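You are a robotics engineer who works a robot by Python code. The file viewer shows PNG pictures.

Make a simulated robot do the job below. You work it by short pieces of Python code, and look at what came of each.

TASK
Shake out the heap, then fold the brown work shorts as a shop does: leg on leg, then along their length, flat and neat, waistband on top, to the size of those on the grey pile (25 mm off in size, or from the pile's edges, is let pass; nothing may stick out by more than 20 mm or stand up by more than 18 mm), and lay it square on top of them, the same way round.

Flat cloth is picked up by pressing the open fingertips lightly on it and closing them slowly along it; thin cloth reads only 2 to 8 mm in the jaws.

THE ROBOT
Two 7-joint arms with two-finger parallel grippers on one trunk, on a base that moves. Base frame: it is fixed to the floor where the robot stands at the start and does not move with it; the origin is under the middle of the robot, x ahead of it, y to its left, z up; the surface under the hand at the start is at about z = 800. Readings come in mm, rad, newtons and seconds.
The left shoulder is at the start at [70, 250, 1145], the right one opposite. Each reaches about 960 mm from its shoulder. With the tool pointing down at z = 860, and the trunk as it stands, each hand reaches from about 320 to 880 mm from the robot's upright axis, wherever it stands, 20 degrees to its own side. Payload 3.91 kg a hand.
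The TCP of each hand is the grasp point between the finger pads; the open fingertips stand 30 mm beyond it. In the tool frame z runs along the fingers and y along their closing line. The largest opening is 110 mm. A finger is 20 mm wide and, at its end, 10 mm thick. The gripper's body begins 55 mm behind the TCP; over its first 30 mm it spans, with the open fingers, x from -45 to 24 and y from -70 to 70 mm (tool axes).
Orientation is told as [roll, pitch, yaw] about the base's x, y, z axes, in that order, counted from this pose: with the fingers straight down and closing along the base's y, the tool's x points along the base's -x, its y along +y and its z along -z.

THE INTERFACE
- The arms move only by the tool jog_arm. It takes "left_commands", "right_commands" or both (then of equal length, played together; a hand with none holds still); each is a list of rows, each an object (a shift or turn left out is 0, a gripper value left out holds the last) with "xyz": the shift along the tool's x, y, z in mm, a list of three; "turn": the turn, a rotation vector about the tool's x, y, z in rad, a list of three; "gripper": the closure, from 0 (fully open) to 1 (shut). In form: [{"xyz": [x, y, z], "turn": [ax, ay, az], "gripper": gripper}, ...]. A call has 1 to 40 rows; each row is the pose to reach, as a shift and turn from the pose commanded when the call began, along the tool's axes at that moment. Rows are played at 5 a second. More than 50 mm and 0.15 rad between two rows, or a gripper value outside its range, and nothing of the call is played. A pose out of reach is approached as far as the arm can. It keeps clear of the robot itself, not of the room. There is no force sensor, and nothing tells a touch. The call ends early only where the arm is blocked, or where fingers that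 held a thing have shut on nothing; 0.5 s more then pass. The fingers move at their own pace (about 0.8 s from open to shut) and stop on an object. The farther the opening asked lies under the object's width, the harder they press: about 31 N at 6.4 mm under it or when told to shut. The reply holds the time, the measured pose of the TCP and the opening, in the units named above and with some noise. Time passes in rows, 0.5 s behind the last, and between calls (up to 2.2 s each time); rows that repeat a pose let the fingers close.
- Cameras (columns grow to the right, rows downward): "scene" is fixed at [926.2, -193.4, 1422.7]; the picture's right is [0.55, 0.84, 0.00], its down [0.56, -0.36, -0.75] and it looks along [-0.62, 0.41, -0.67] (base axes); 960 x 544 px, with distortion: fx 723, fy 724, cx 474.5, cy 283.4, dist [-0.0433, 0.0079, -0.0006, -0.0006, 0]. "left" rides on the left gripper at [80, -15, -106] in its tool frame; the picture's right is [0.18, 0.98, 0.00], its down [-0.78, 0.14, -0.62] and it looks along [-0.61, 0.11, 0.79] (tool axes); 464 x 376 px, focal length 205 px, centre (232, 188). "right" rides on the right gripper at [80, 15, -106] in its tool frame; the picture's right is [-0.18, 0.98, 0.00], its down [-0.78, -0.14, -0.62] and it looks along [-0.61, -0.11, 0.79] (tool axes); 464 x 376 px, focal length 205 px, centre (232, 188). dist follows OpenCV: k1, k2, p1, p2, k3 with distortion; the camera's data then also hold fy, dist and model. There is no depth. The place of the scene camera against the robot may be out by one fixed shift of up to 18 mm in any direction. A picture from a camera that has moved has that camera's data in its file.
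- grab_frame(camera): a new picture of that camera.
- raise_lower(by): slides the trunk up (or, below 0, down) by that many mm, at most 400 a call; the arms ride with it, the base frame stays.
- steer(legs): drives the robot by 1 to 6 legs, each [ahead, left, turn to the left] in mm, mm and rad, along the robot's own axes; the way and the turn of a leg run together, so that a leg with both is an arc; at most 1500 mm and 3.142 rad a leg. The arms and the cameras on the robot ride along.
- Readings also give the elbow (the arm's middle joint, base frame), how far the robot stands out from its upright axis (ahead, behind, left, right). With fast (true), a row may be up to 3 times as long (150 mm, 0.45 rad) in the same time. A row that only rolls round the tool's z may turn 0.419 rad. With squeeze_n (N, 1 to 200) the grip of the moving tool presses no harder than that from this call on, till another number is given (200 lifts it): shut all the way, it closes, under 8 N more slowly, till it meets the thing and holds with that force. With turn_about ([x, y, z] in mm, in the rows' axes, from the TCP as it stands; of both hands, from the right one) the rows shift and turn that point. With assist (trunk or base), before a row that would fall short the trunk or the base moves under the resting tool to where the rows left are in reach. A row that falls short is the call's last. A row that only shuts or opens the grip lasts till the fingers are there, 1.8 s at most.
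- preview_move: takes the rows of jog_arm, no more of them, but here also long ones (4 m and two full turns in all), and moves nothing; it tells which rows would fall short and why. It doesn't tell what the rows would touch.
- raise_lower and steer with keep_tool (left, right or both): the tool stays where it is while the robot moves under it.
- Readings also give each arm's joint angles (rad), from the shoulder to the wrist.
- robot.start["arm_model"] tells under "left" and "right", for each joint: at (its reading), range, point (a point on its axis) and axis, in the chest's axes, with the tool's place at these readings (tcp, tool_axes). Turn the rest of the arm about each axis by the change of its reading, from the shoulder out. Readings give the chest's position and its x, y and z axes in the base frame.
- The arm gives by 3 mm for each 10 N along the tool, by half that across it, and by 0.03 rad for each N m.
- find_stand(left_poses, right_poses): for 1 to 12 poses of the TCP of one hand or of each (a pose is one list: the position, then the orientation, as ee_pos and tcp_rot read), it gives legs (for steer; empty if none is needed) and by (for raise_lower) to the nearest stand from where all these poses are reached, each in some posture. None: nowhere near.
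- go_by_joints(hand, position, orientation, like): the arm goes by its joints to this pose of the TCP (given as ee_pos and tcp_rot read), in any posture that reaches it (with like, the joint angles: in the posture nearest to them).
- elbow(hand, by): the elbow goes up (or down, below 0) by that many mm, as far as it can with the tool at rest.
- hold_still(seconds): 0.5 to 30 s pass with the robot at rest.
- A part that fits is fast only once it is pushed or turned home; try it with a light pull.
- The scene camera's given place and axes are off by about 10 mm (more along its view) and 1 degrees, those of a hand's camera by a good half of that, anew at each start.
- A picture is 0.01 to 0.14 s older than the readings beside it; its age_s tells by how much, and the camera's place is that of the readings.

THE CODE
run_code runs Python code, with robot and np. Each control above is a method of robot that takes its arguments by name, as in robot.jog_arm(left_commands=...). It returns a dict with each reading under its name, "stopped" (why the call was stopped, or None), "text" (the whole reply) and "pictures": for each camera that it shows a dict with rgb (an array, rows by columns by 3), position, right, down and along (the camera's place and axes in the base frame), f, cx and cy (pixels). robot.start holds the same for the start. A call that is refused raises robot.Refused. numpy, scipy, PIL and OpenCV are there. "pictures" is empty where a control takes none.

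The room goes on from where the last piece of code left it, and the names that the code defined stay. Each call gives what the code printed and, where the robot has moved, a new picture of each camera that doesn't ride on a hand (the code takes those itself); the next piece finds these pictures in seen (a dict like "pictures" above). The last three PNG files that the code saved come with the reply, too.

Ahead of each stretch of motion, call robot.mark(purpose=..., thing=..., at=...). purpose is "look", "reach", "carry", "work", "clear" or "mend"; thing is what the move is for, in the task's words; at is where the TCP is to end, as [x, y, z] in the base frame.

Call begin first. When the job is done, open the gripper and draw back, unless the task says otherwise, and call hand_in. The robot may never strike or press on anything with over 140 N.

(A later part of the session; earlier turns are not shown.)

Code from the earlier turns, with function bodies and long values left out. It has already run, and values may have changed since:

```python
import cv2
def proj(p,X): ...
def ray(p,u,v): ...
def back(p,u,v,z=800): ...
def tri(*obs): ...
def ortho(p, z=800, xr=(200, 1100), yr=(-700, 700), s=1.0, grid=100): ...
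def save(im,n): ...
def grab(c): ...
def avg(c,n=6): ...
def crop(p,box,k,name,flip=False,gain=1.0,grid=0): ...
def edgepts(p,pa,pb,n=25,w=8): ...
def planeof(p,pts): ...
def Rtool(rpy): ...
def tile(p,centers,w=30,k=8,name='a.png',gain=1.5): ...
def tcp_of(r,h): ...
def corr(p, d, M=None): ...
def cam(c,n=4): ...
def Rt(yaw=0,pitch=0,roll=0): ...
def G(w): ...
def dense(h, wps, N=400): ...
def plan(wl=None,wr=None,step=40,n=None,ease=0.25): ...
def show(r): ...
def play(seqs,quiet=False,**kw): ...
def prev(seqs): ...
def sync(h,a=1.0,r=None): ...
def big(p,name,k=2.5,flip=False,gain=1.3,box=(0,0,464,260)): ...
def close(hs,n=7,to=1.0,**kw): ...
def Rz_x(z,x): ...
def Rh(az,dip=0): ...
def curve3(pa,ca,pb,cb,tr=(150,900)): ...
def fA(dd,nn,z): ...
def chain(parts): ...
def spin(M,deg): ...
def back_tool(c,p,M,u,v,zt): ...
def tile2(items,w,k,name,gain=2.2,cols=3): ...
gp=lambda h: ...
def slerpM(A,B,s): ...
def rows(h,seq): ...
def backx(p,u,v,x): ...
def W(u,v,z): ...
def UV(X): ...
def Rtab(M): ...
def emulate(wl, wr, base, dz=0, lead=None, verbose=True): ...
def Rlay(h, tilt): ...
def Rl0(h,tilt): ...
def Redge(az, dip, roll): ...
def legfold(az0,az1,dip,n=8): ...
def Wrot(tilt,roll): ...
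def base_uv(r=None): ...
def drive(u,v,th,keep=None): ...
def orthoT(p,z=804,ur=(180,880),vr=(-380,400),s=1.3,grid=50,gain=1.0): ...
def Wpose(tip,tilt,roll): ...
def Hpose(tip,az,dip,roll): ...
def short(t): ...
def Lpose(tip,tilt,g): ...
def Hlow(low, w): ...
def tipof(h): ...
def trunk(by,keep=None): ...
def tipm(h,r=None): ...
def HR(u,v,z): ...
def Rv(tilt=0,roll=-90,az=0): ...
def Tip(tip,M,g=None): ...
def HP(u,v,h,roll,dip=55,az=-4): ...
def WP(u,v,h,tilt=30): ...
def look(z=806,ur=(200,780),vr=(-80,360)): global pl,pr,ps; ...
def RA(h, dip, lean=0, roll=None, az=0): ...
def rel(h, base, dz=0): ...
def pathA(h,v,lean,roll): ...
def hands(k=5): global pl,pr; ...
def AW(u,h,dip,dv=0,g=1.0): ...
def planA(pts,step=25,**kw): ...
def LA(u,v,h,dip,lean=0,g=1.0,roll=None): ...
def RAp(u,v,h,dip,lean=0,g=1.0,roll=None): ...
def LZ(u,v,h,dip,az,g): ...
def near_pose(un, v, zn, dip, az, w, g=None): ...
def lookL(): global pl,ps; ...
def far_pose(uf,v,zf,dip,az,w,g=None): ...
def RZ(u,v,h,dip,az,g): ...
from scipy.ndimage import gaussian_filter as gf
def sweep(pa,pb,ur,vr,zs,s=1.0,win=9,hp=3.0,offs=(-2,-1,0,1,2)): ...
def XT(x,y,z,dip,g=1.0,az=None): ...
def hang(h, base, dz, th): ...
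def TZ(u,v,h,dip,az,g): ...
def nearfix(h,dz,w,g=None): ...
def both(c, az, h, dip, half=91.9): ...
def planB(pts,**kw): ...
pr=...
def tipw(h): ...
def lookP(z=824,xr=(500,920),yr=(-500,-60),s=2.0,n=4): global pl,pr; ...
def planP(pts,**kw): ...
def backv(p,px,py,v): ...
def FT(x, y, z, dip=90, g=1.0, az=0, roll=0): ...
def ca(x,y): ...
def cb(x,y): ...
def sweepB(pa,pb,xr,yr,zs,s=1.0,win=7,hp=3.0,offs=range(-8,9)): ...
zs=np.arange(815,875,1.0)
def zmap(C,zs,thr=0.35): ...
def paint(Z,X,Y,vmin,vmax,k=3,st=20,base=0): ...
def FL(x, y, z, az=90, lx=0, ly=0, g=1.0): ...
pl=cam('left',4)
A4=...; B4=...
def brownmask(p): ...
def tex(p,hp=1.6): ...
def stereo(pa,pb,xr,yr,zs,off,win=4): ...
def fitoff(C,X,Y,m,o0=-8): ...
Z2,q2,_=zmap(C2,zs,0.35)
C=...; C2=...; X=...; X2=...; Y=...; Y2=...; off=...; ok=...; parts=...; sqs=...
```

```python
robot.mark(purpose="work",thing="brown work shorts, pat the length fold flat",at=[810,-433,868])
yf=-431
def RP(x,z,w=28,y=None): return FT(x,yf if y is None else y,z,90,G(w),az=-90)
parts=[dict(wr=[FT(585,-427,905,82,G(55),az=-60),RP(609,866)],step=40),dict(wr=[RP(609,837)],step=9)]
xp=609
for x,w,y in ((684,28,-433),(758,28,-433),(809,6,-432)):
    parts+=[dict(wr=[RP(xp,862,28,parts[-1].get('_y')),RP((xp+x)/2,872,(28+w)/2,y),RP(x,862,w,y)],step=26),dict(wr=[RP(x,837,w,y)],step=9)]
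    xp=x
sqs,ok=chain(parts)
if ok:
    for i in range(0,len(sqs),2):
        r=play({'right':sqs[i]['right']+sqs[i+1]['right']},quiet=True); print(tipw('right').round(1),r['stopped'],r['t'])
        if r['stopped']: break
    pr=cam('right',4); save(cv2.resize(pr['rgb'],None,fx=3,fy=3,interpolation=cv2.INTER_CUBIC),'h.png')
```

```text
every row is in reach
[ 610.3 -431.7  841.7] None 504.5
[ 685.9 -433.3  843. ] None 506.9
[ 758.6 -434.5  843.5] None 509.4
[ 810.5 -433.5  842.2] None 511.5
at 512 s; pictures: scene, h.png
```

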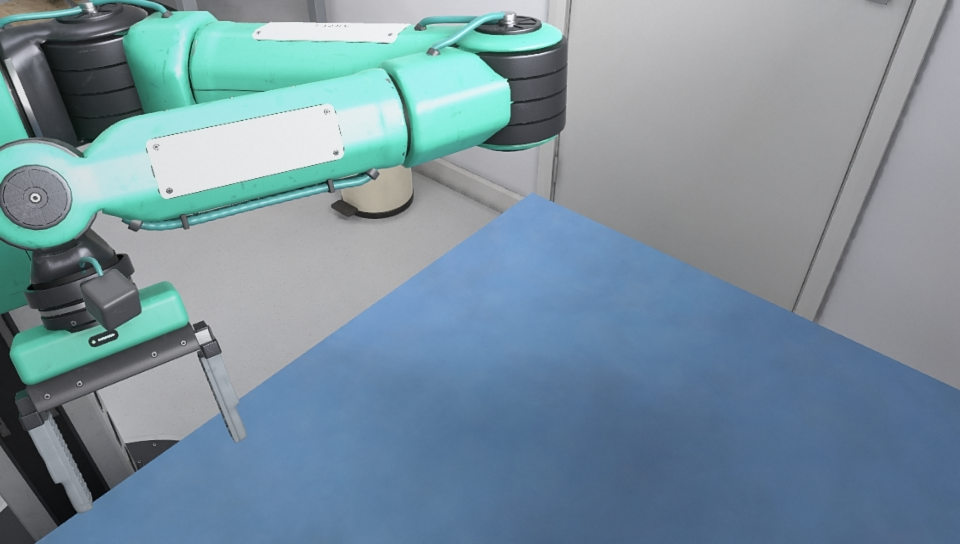

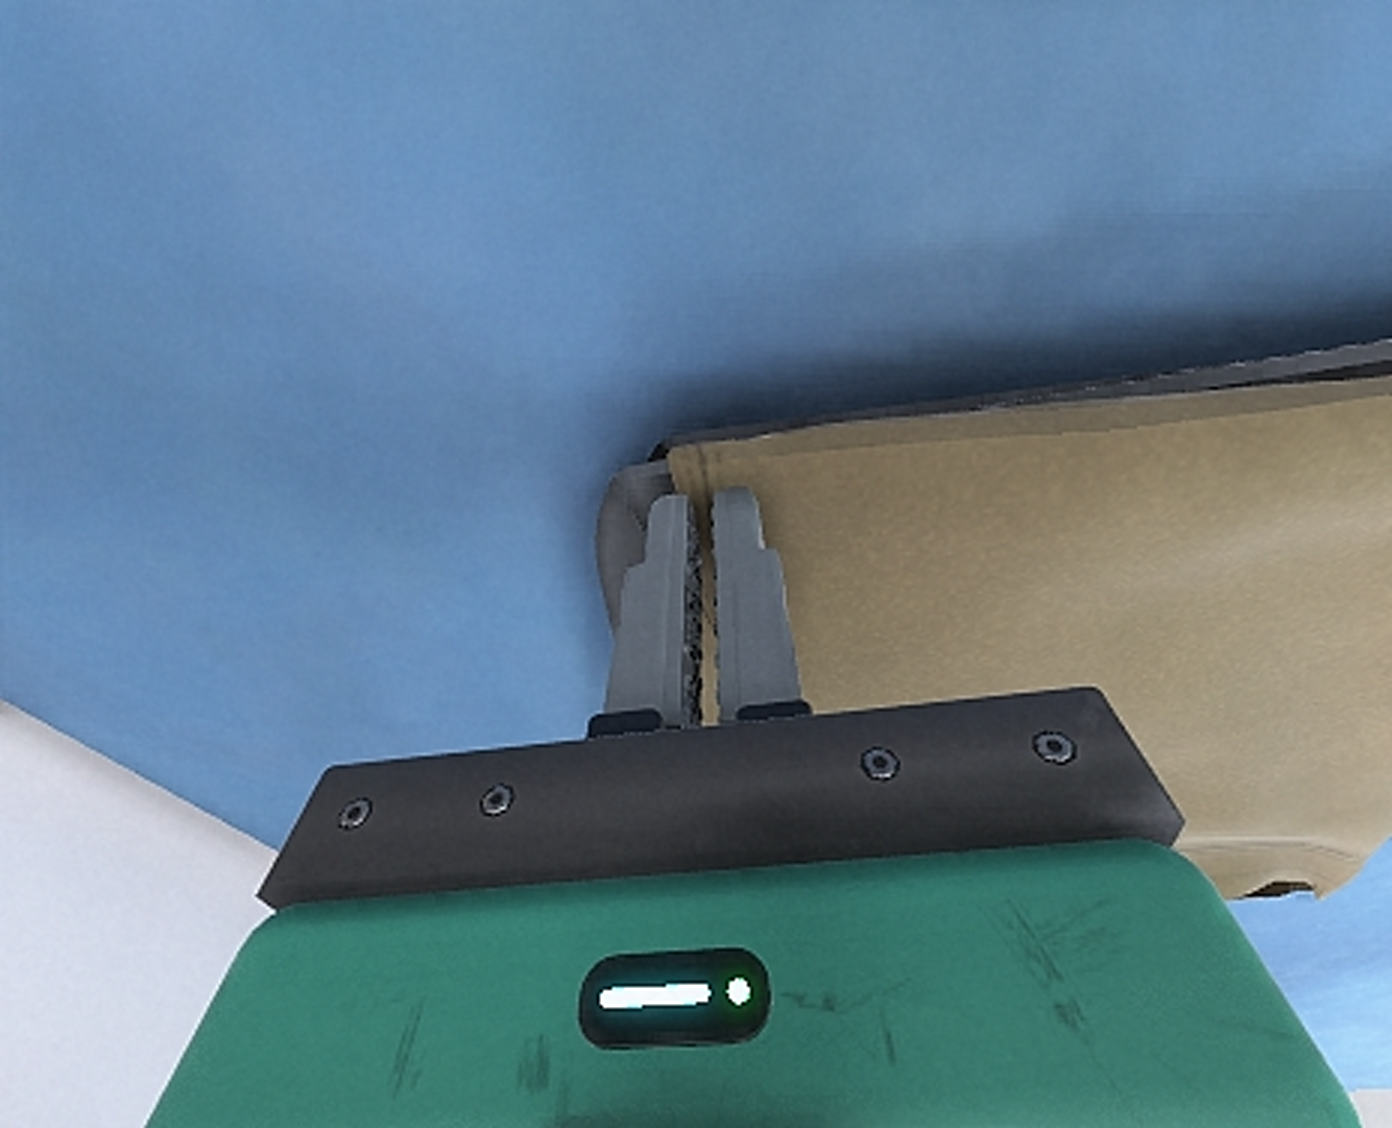

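```python
robot.mark(purpose="look",thing="brown work shorts, height of the far side",at=[680,-435,990])
s=plan(wl=[FT(540,-204,965,64,G(105)),FT(620,-195,965,60,G(105)),FT(700,-185,965,57,G(105))],wr=[RP(809,872,8,-432),FT(760,-434,925,76,G(60),az=-48),FT(697,-435,962,57,G(105))],step=40)
r=prev(s)
if 'every row' in r['text']:
    r=play(s)
    lookP(840,(480,920),(-520,-80),2,12)
    A6,B6=pl,pr
    C,X,Y=sweepB(A6,B6,(690,800),(-440,-240),zs,win=5)
    off=fitoff(C,X,Y,(X>705)&(X<760)&(Y<-270)&(Y>-425))
    C2,X2,Y2=stereo(A6,B6,(690,875),(-460,-160),zs,off,win=4)
    Z4,q2,_=zmap(C2,zs,0.35)
    save(paint(Z4,X2,Y2,826,866,k=6,base=800,st=8),'hm.png')
```

```text
every row is in reach
left [ 680.6 -188.6  989.4] [ -0.6  32.1 179.2] w 105.2 err [-3.1 -3.6 -0.8] [ 0.009  0.016 -0.008] q [ 1.62  0.82 -1.54  2.08 -2.05  1.44  1.28]
right [ 679.3 -436.   985.8] [  0.2  33.8 180. ] w 105.4 err [-1.4 -1.  -1.4] [-0.003 -0.014 -0.002] q [ 2.09  0.4  -2.1   1.99 -1.89  1.1   1.69]
t 516.0 stopped None chest [91.5, -371.0, 1122.4]
offset [2.179 0.011 0.013] 0.979515570934256
at 516 s; pictures: scene, h.png, o3.png, hm.png
```

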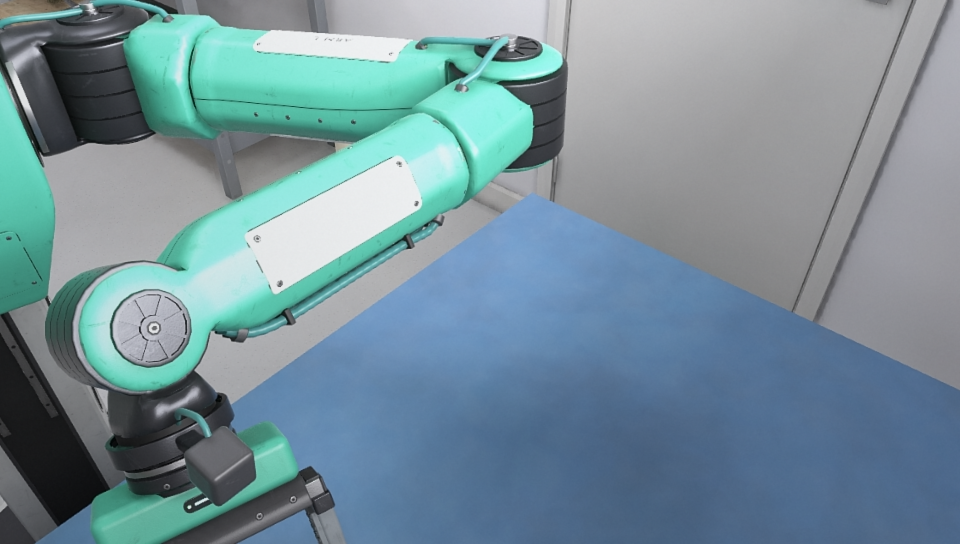

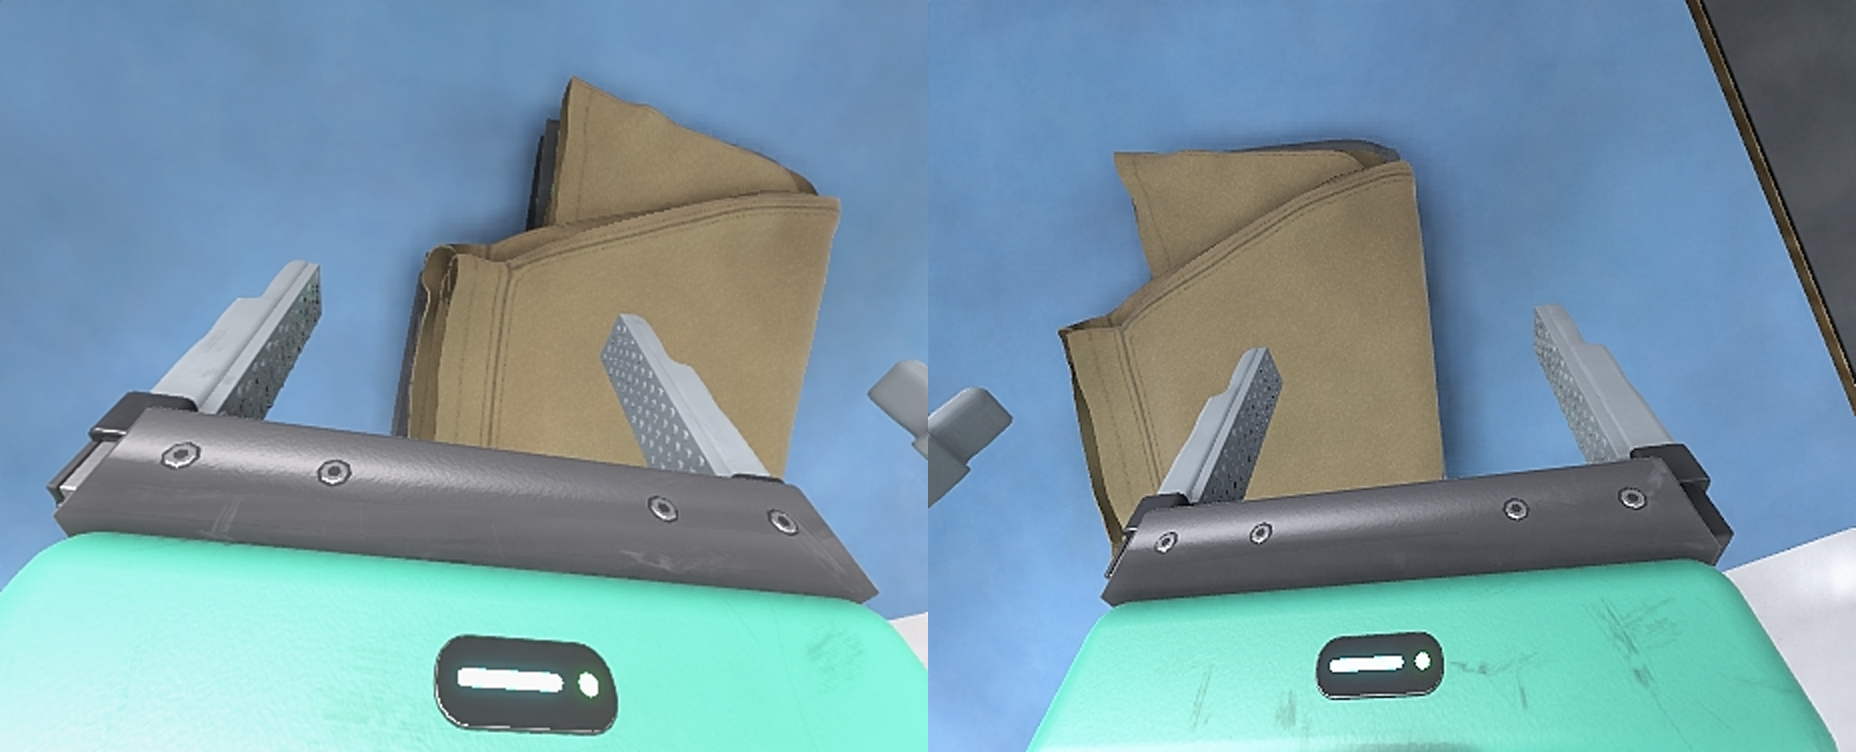

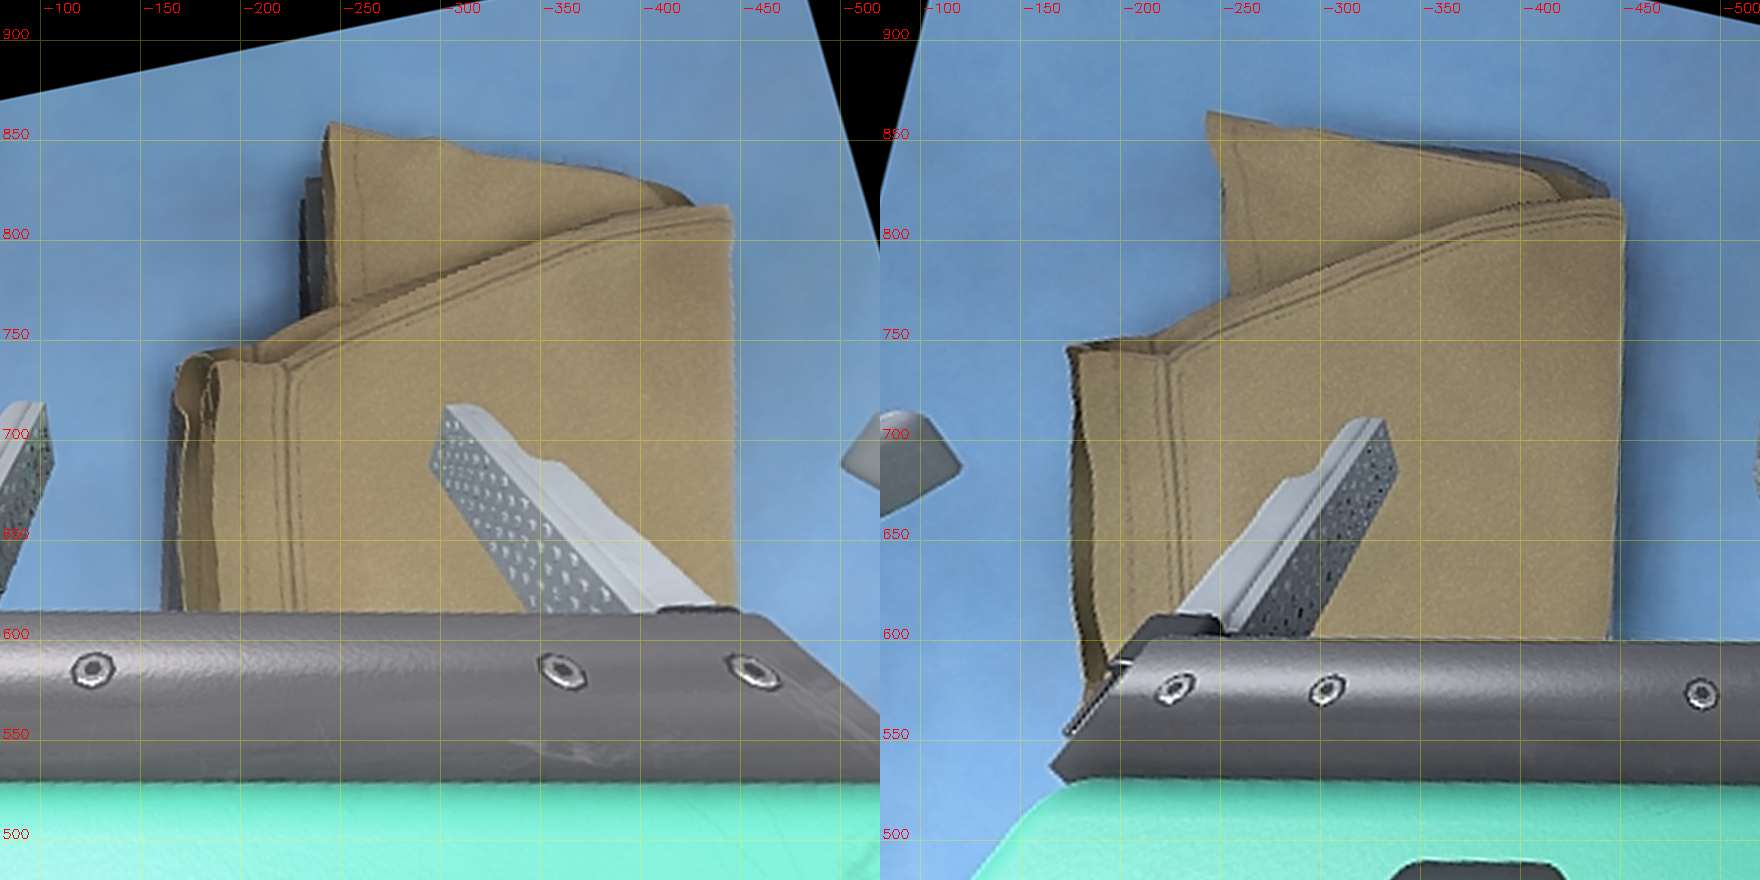

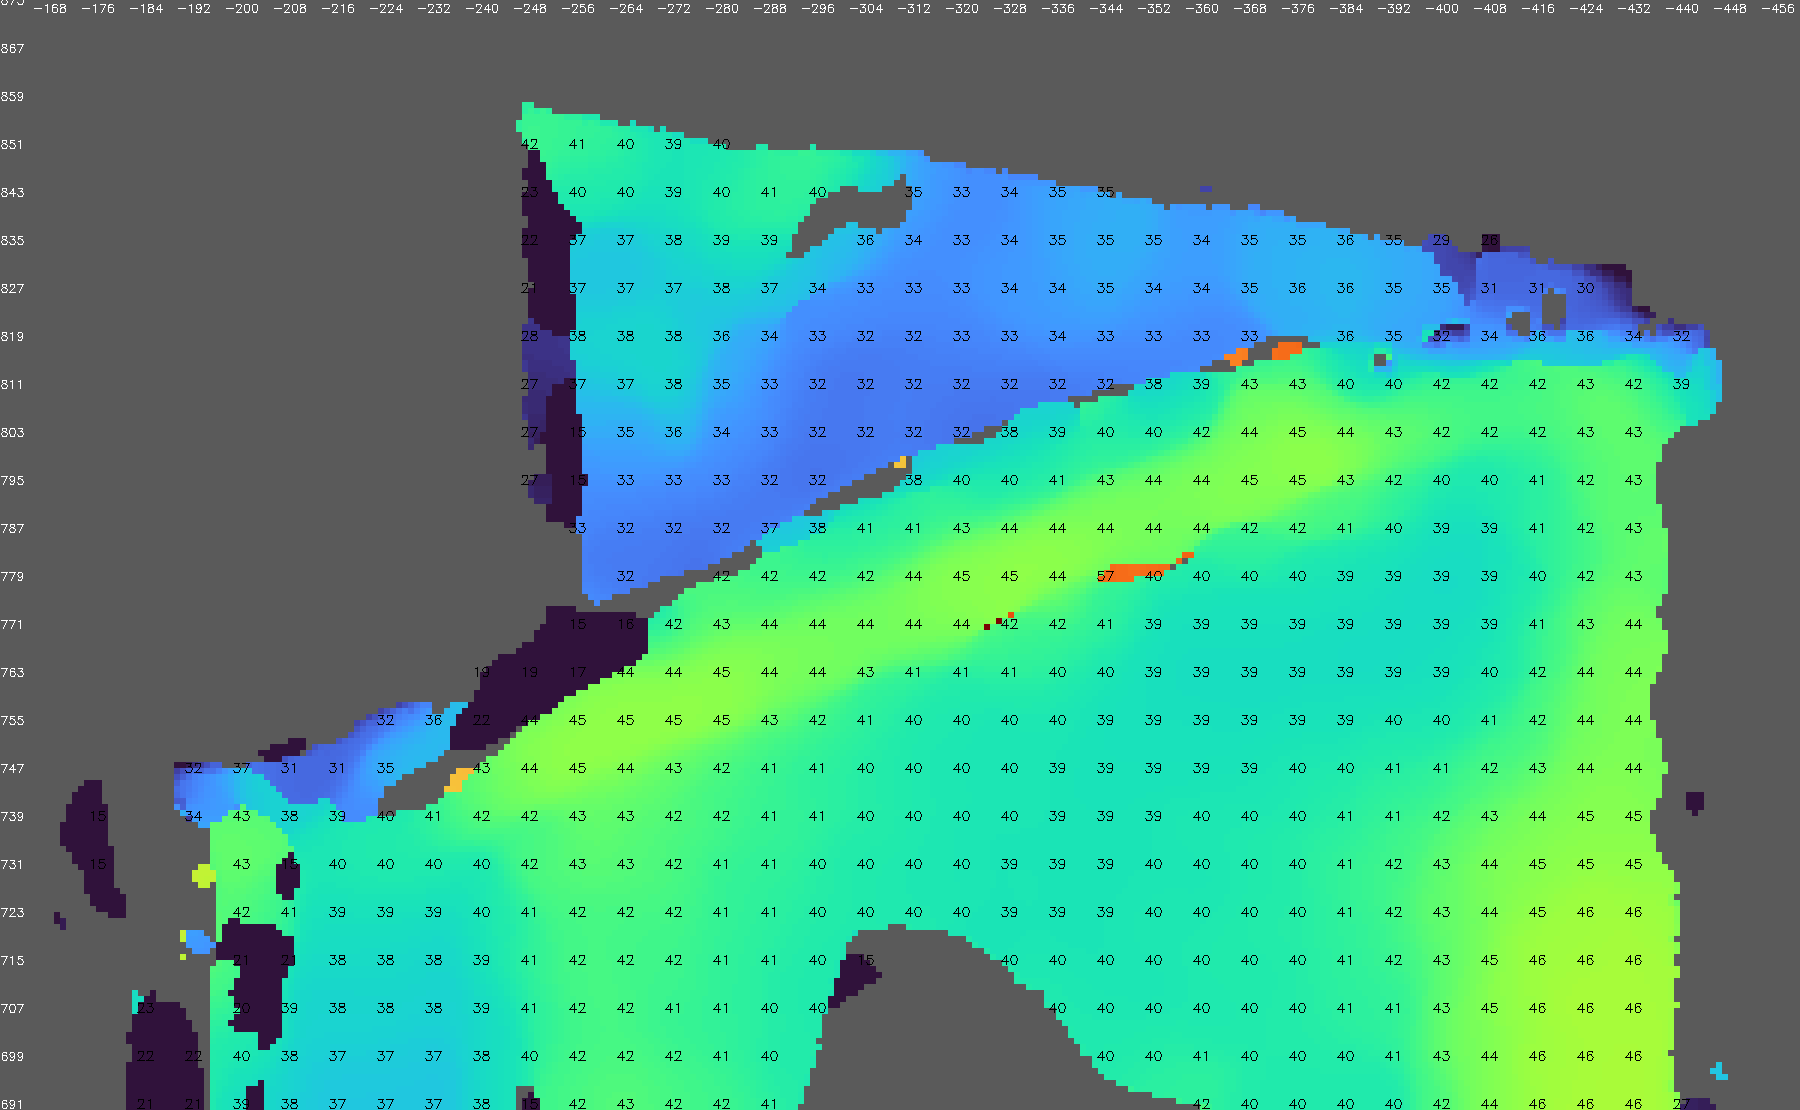

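```python
robot.mark(purpose="clear",thing="brown work shorts",at=[500,-420,1015])
s=plan(wl=[FT(520,-205,992,60,0.0)],wr=[FT(518,-425,990,60,0.0)],step=40)
r=prev(s)
if 'every row' in r['text']:
    r=play(s)
    lookP(843,(480,920),(-520,-80),2,12)
    A7,B7=pl,pr
    C,X,Y=sweepB(A7,B7,(570,700),(-440,-240),zs,win=5)
    off=fitoff(C,X,Y,(X>580)&(X<690)&(Y<-255)&(Y>-425))
    C2,X2,Y2=stereo(A7,B7,(545,725),(-460,-160),zs,off,win=4)
    Z5,q2,_=zmap(C2,zs,0.35)
    save(paint(Z5,X2,Y2,826,866,k=6,base=800,st=8),'hm.png')
```

```text
left hand would fall short: row 7 (row 7: joint 4 at its end (1 is at the shoulder); short by 6.0 mm and 0.0 rad; the last pose is in reach with the trunk moved by -50.0 mm; with assist the robot looks for a place from which the rows are in reach)
at 516 s; pictures: scene
```

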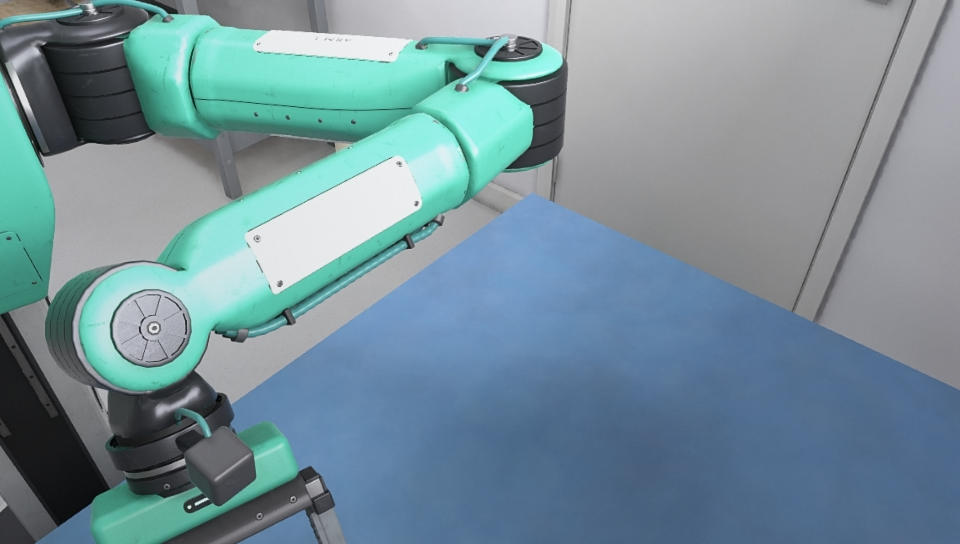

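```python
s=plan(wl=[FT(536,-205,995,64,0.0)],wr=[FT(533,-425,992,64,0.0)],step=40)
r=prev(s)
if 'every row' in r['text']:
    r=play(s)
    lookP(843,(480,920),(-520,-80),2,12)
    A7,B7=pl,pr
    C,X,Y=sweepB(A7,B7,(570,700),(-440,-240),zs,win=5)
    off=fitoff(C,X,Y,(X>580)&(X<690)&(Y<-255)&(Y>-425))
    C2,X2,Y2=stereo(A7,B7,(545,725),(-460,-160),zs,off,win=4)
    Z5,q2,_=zmap(C2,zs,0.35)
    save(paint(Z5,X2,Y2,826,866,k=6,base=800,st=8),'hm.png')
```

```text
every row is in reach
left [ 520.  -207.3 1022.3] [ -0.6  25.4 179.4] w 108.2 err [-2.8 -2.3  0.3] [ 0.01   0.011 -0.006] q [ 1.73  0.83 -1.47  2.45 -1.78  1.66  1.59]
right [ 518.6 -424.9 1015.9] [ -0.1  26.7 179.8] w 109.5 err [-1.2  0.1 -3.1] [ 0.001 -0.012 -0.003] q [ 2.23  0.4  -1.96  2.33 -1.66  1.22  1.92]
t 517.8 stopped None chest [91.0, -370.9, 1121.6]
offset [3.887 0.012 0.011] 1.0
at 518 s; pictures: scene, h.png, o3.png, hm.png
```

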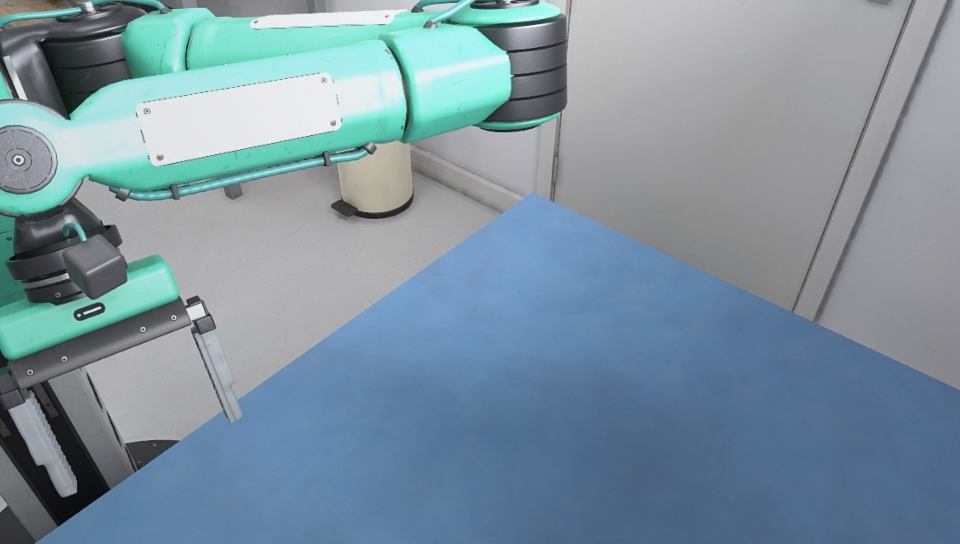

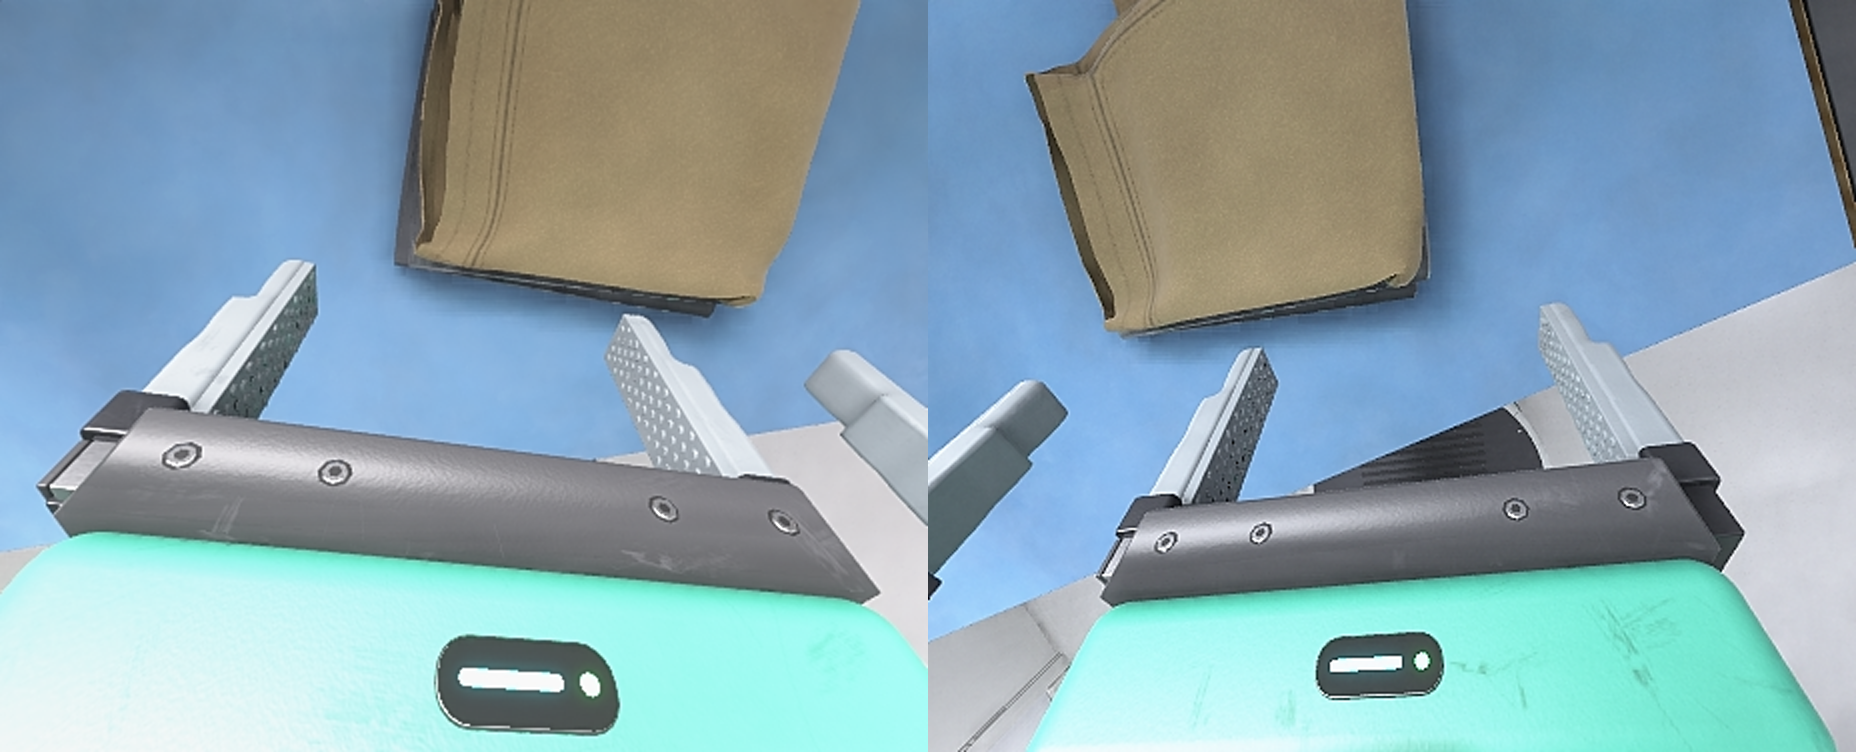

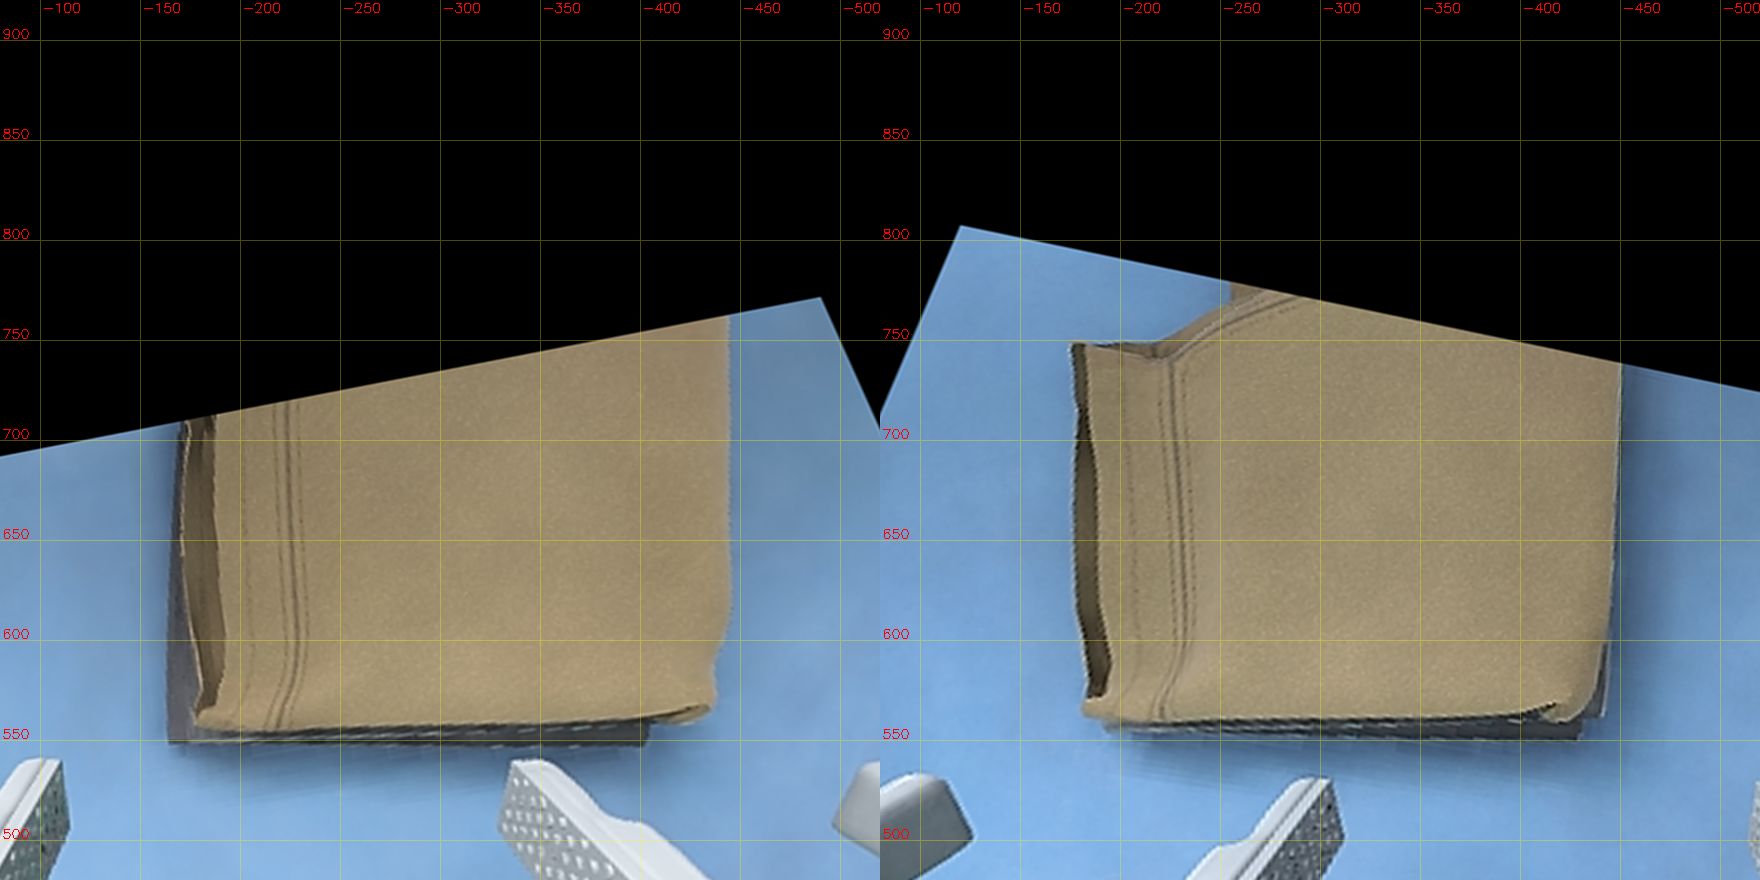

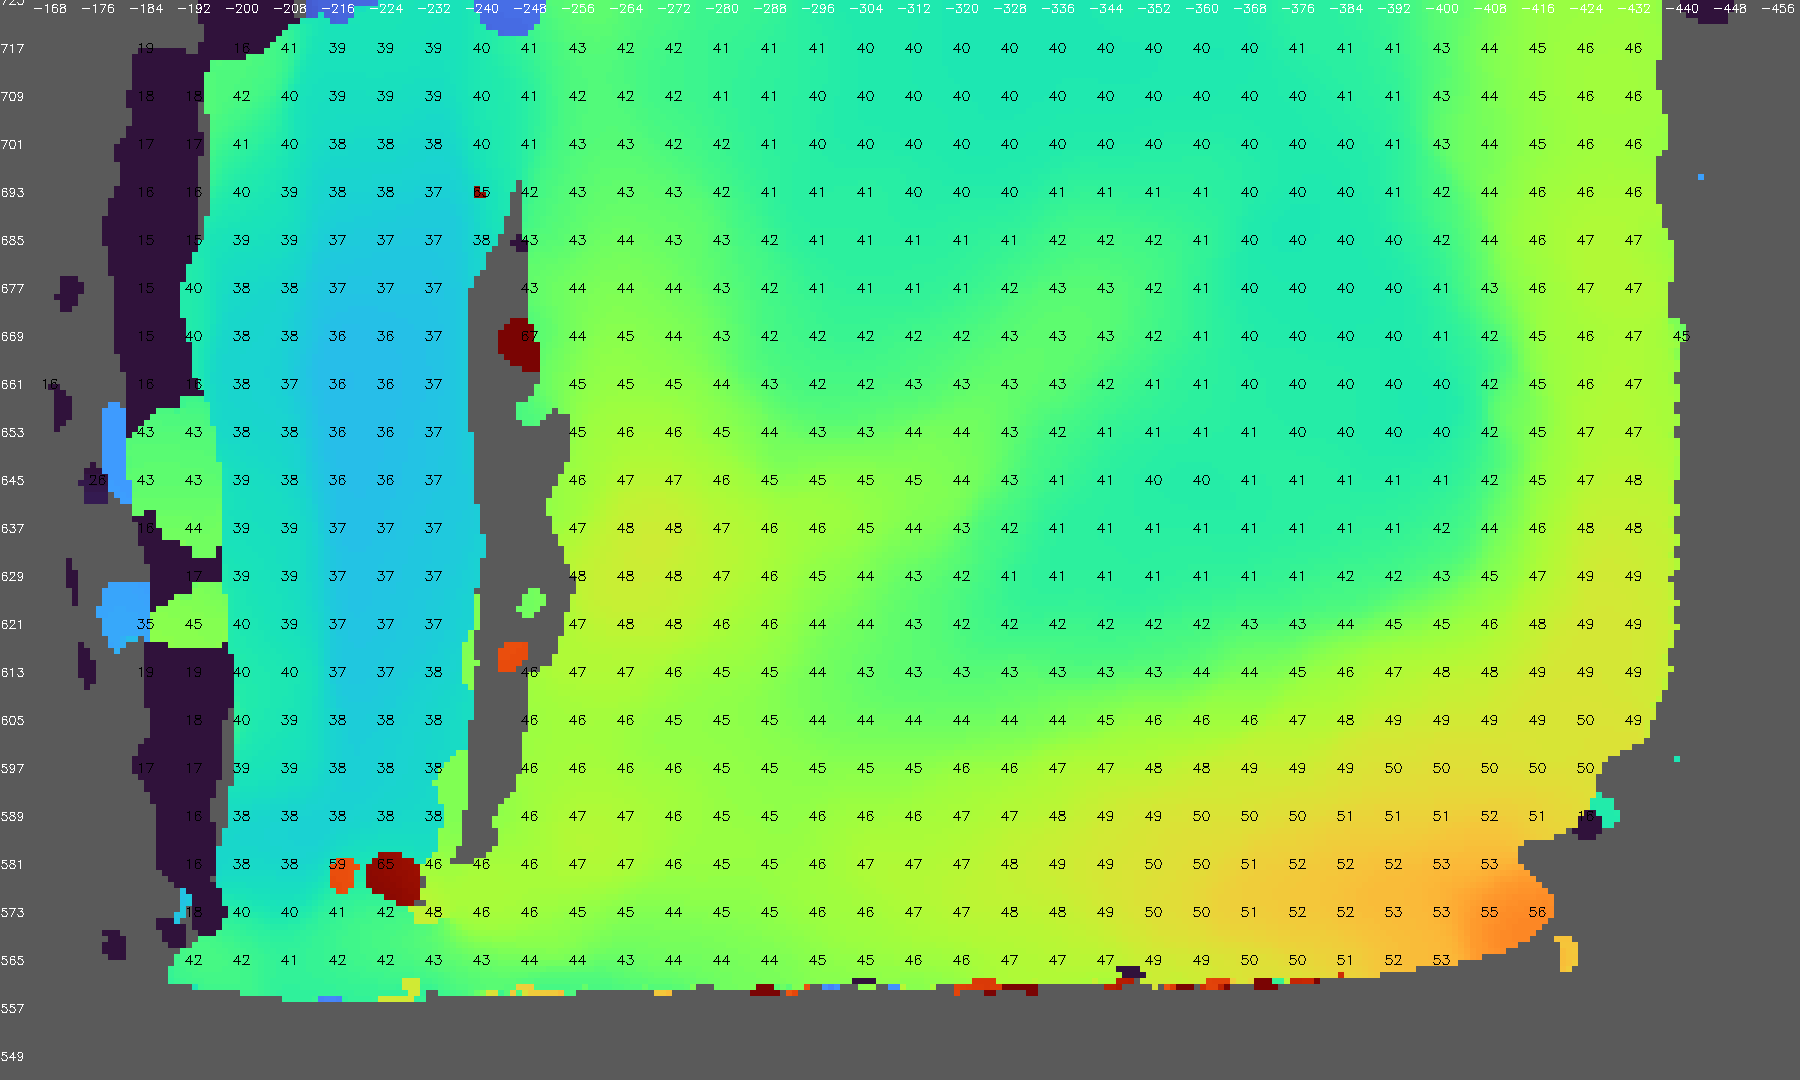

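```python
a=np.hstack([ortho(p,853,(545,625),(-460,-370),9,10) for p in (A7,B7)])
a=np.clip((a.astype(float)-110)*1.8+128,0,255).astype(np.uint8); save(a,'o.png')
C3,X3,Y3=stereo(A7,B7,(550,610),(-445,-380),zs,off,win=2.5)
Z6,q3,_=zmap(C3,zs,0.35); save(paint(Z6,X3,Y3,836,866,k=14,base=800,st=3),'hm.png')
```

```text
at 518 s; pictures: o.png, hm.png
```

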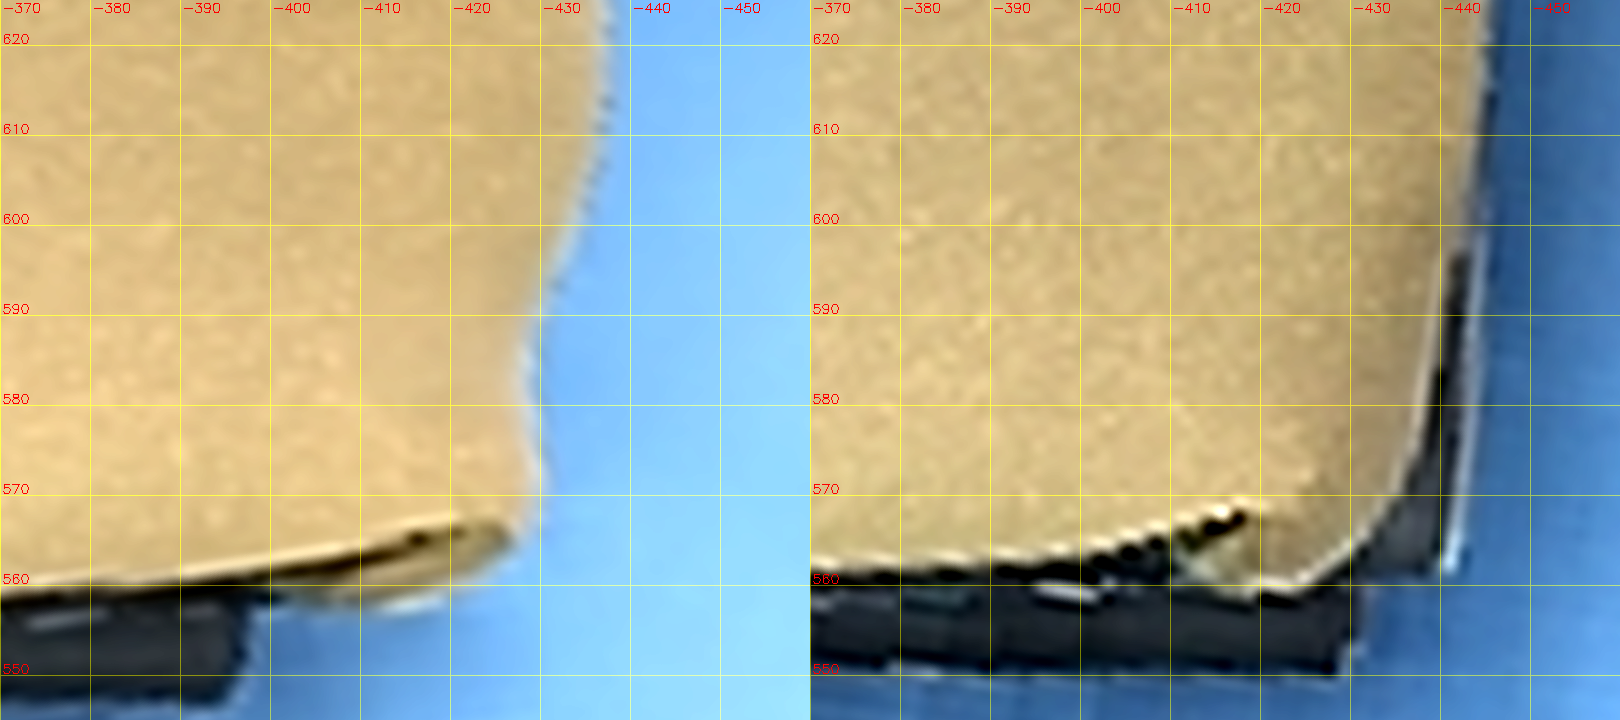

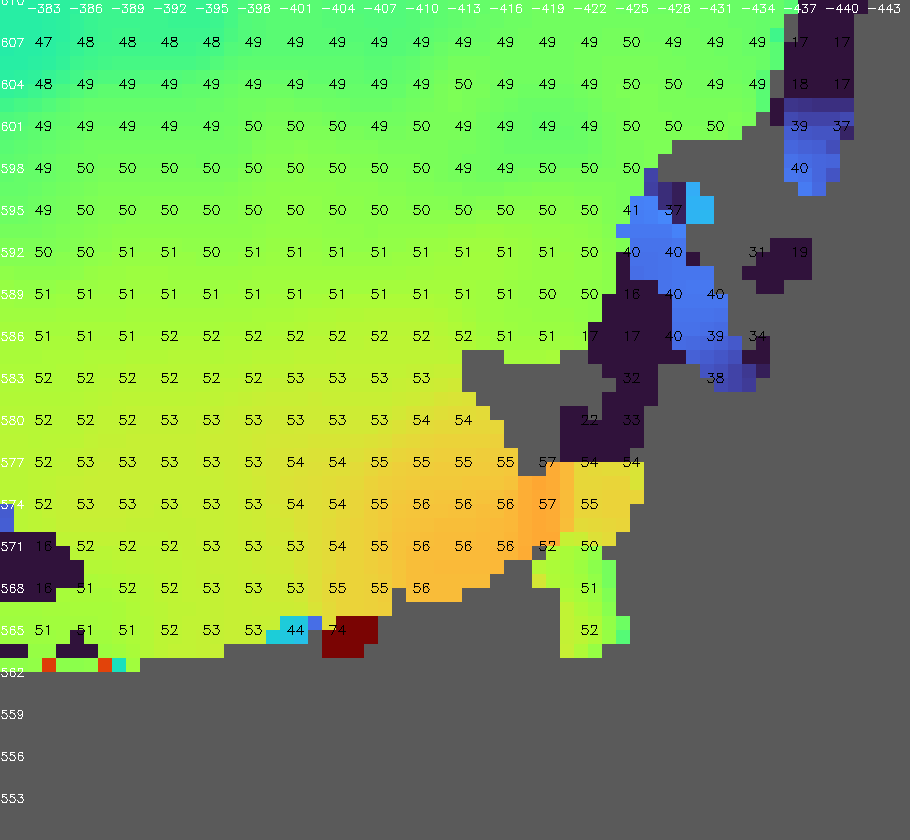

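```python
robot.mark(purpose="work",thing="brown work shorts, press the fold corner flat",at=[574,-417,868])
parts=[dict(wr=[FT(562,-419,915,82,G(25)),FT(574,-417,870,90,G(1))],step=38),dict(wr=[FT(574,-417,835,90,1.0)],step=8)]
sqs,ok=chain(parts)
if ok:
    seq=sqs[0]['right']+sqs[1]['right']; seq+=[seq[-1]]*2
    r=play({'right':seq}); print(tipw('right'))
    robot.mark(purpose="clear",thing="brown work shorts",at=[519,-425,1016])
    s=plan(wr=[FT(574,-417,872,90,1.0),FT(555,-421,930,78,G(50)),FT(533,-425,992,64,0.0)],step=36)
    r=play(s)
    lookP(843,(480,920),(-520,-80),2,12)
    A8,B8=pl,pr
    C,X,Y=sweepB(A8,B8,(570,700),(-440,-240),zs,win=5)
    off=fitoff(C,X,Y,(X>580)&(X<690)&(Y<-255)&(Y>-425))
    C2,X2,Y2=stereo(A8,B8,(545,725),(-460,-160),zs,off,win=3.5)
    Z7,q2,_=zmap(C2,zs,0.35)
    save(paint(Z7,X2,Y2,826,866,k=6,base=800,st=6),'hm.png')
```

```text
every row is in reach
left [ 518.9 -207.  1022.8] [ -0.6  25.5 179.4] w 108.2 err [-3.9 -2.   0.8] [ 0.009  0.009 -0.006] q [ 1.73  0.83 -1.47  2.45 -1.78  1.66  1.59]
right [ 573.8 -417.3  870.7] [ -0.1   1.1 179.7] w 0.0 err [-0.2 -0.3  5.7] [ 0.002 -0.019 -0.005] q [ 1.88  0.36 -2.08  1.96 -1.46  1.1   1.51]
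t 520.7 stopped None chest [89.2, -371.1, 1122.3]
[ 574.37  -417.243  840.705]
left [ 520.3 -207.2 1022.7] [ -0.6  25.4 179.4] w 108.2 err [-2.5 -2.2  0.7] [ 0.01   0.011 -0.006] q [ 1.73  0.83 -1.47  2.45 -1.78  1.66  1.59]
right [ 518.7 -424.8 1015.8] [  0.1  26.7 179.8] w 109.8 err [-1.1  0.2 -3.2] [-0.002 -0.012 -0.004] q [ 2.24  0.39 -1.97  2.33 -1.66  1.22  1.92]
t 522.6 stopped None chest [90.8, -370.7, 1122.0]
offset [3.754 0.011 0.011] 0.9999430912815843
at 523 s; pictures: scene, h.png, o3.png, hm.png
```

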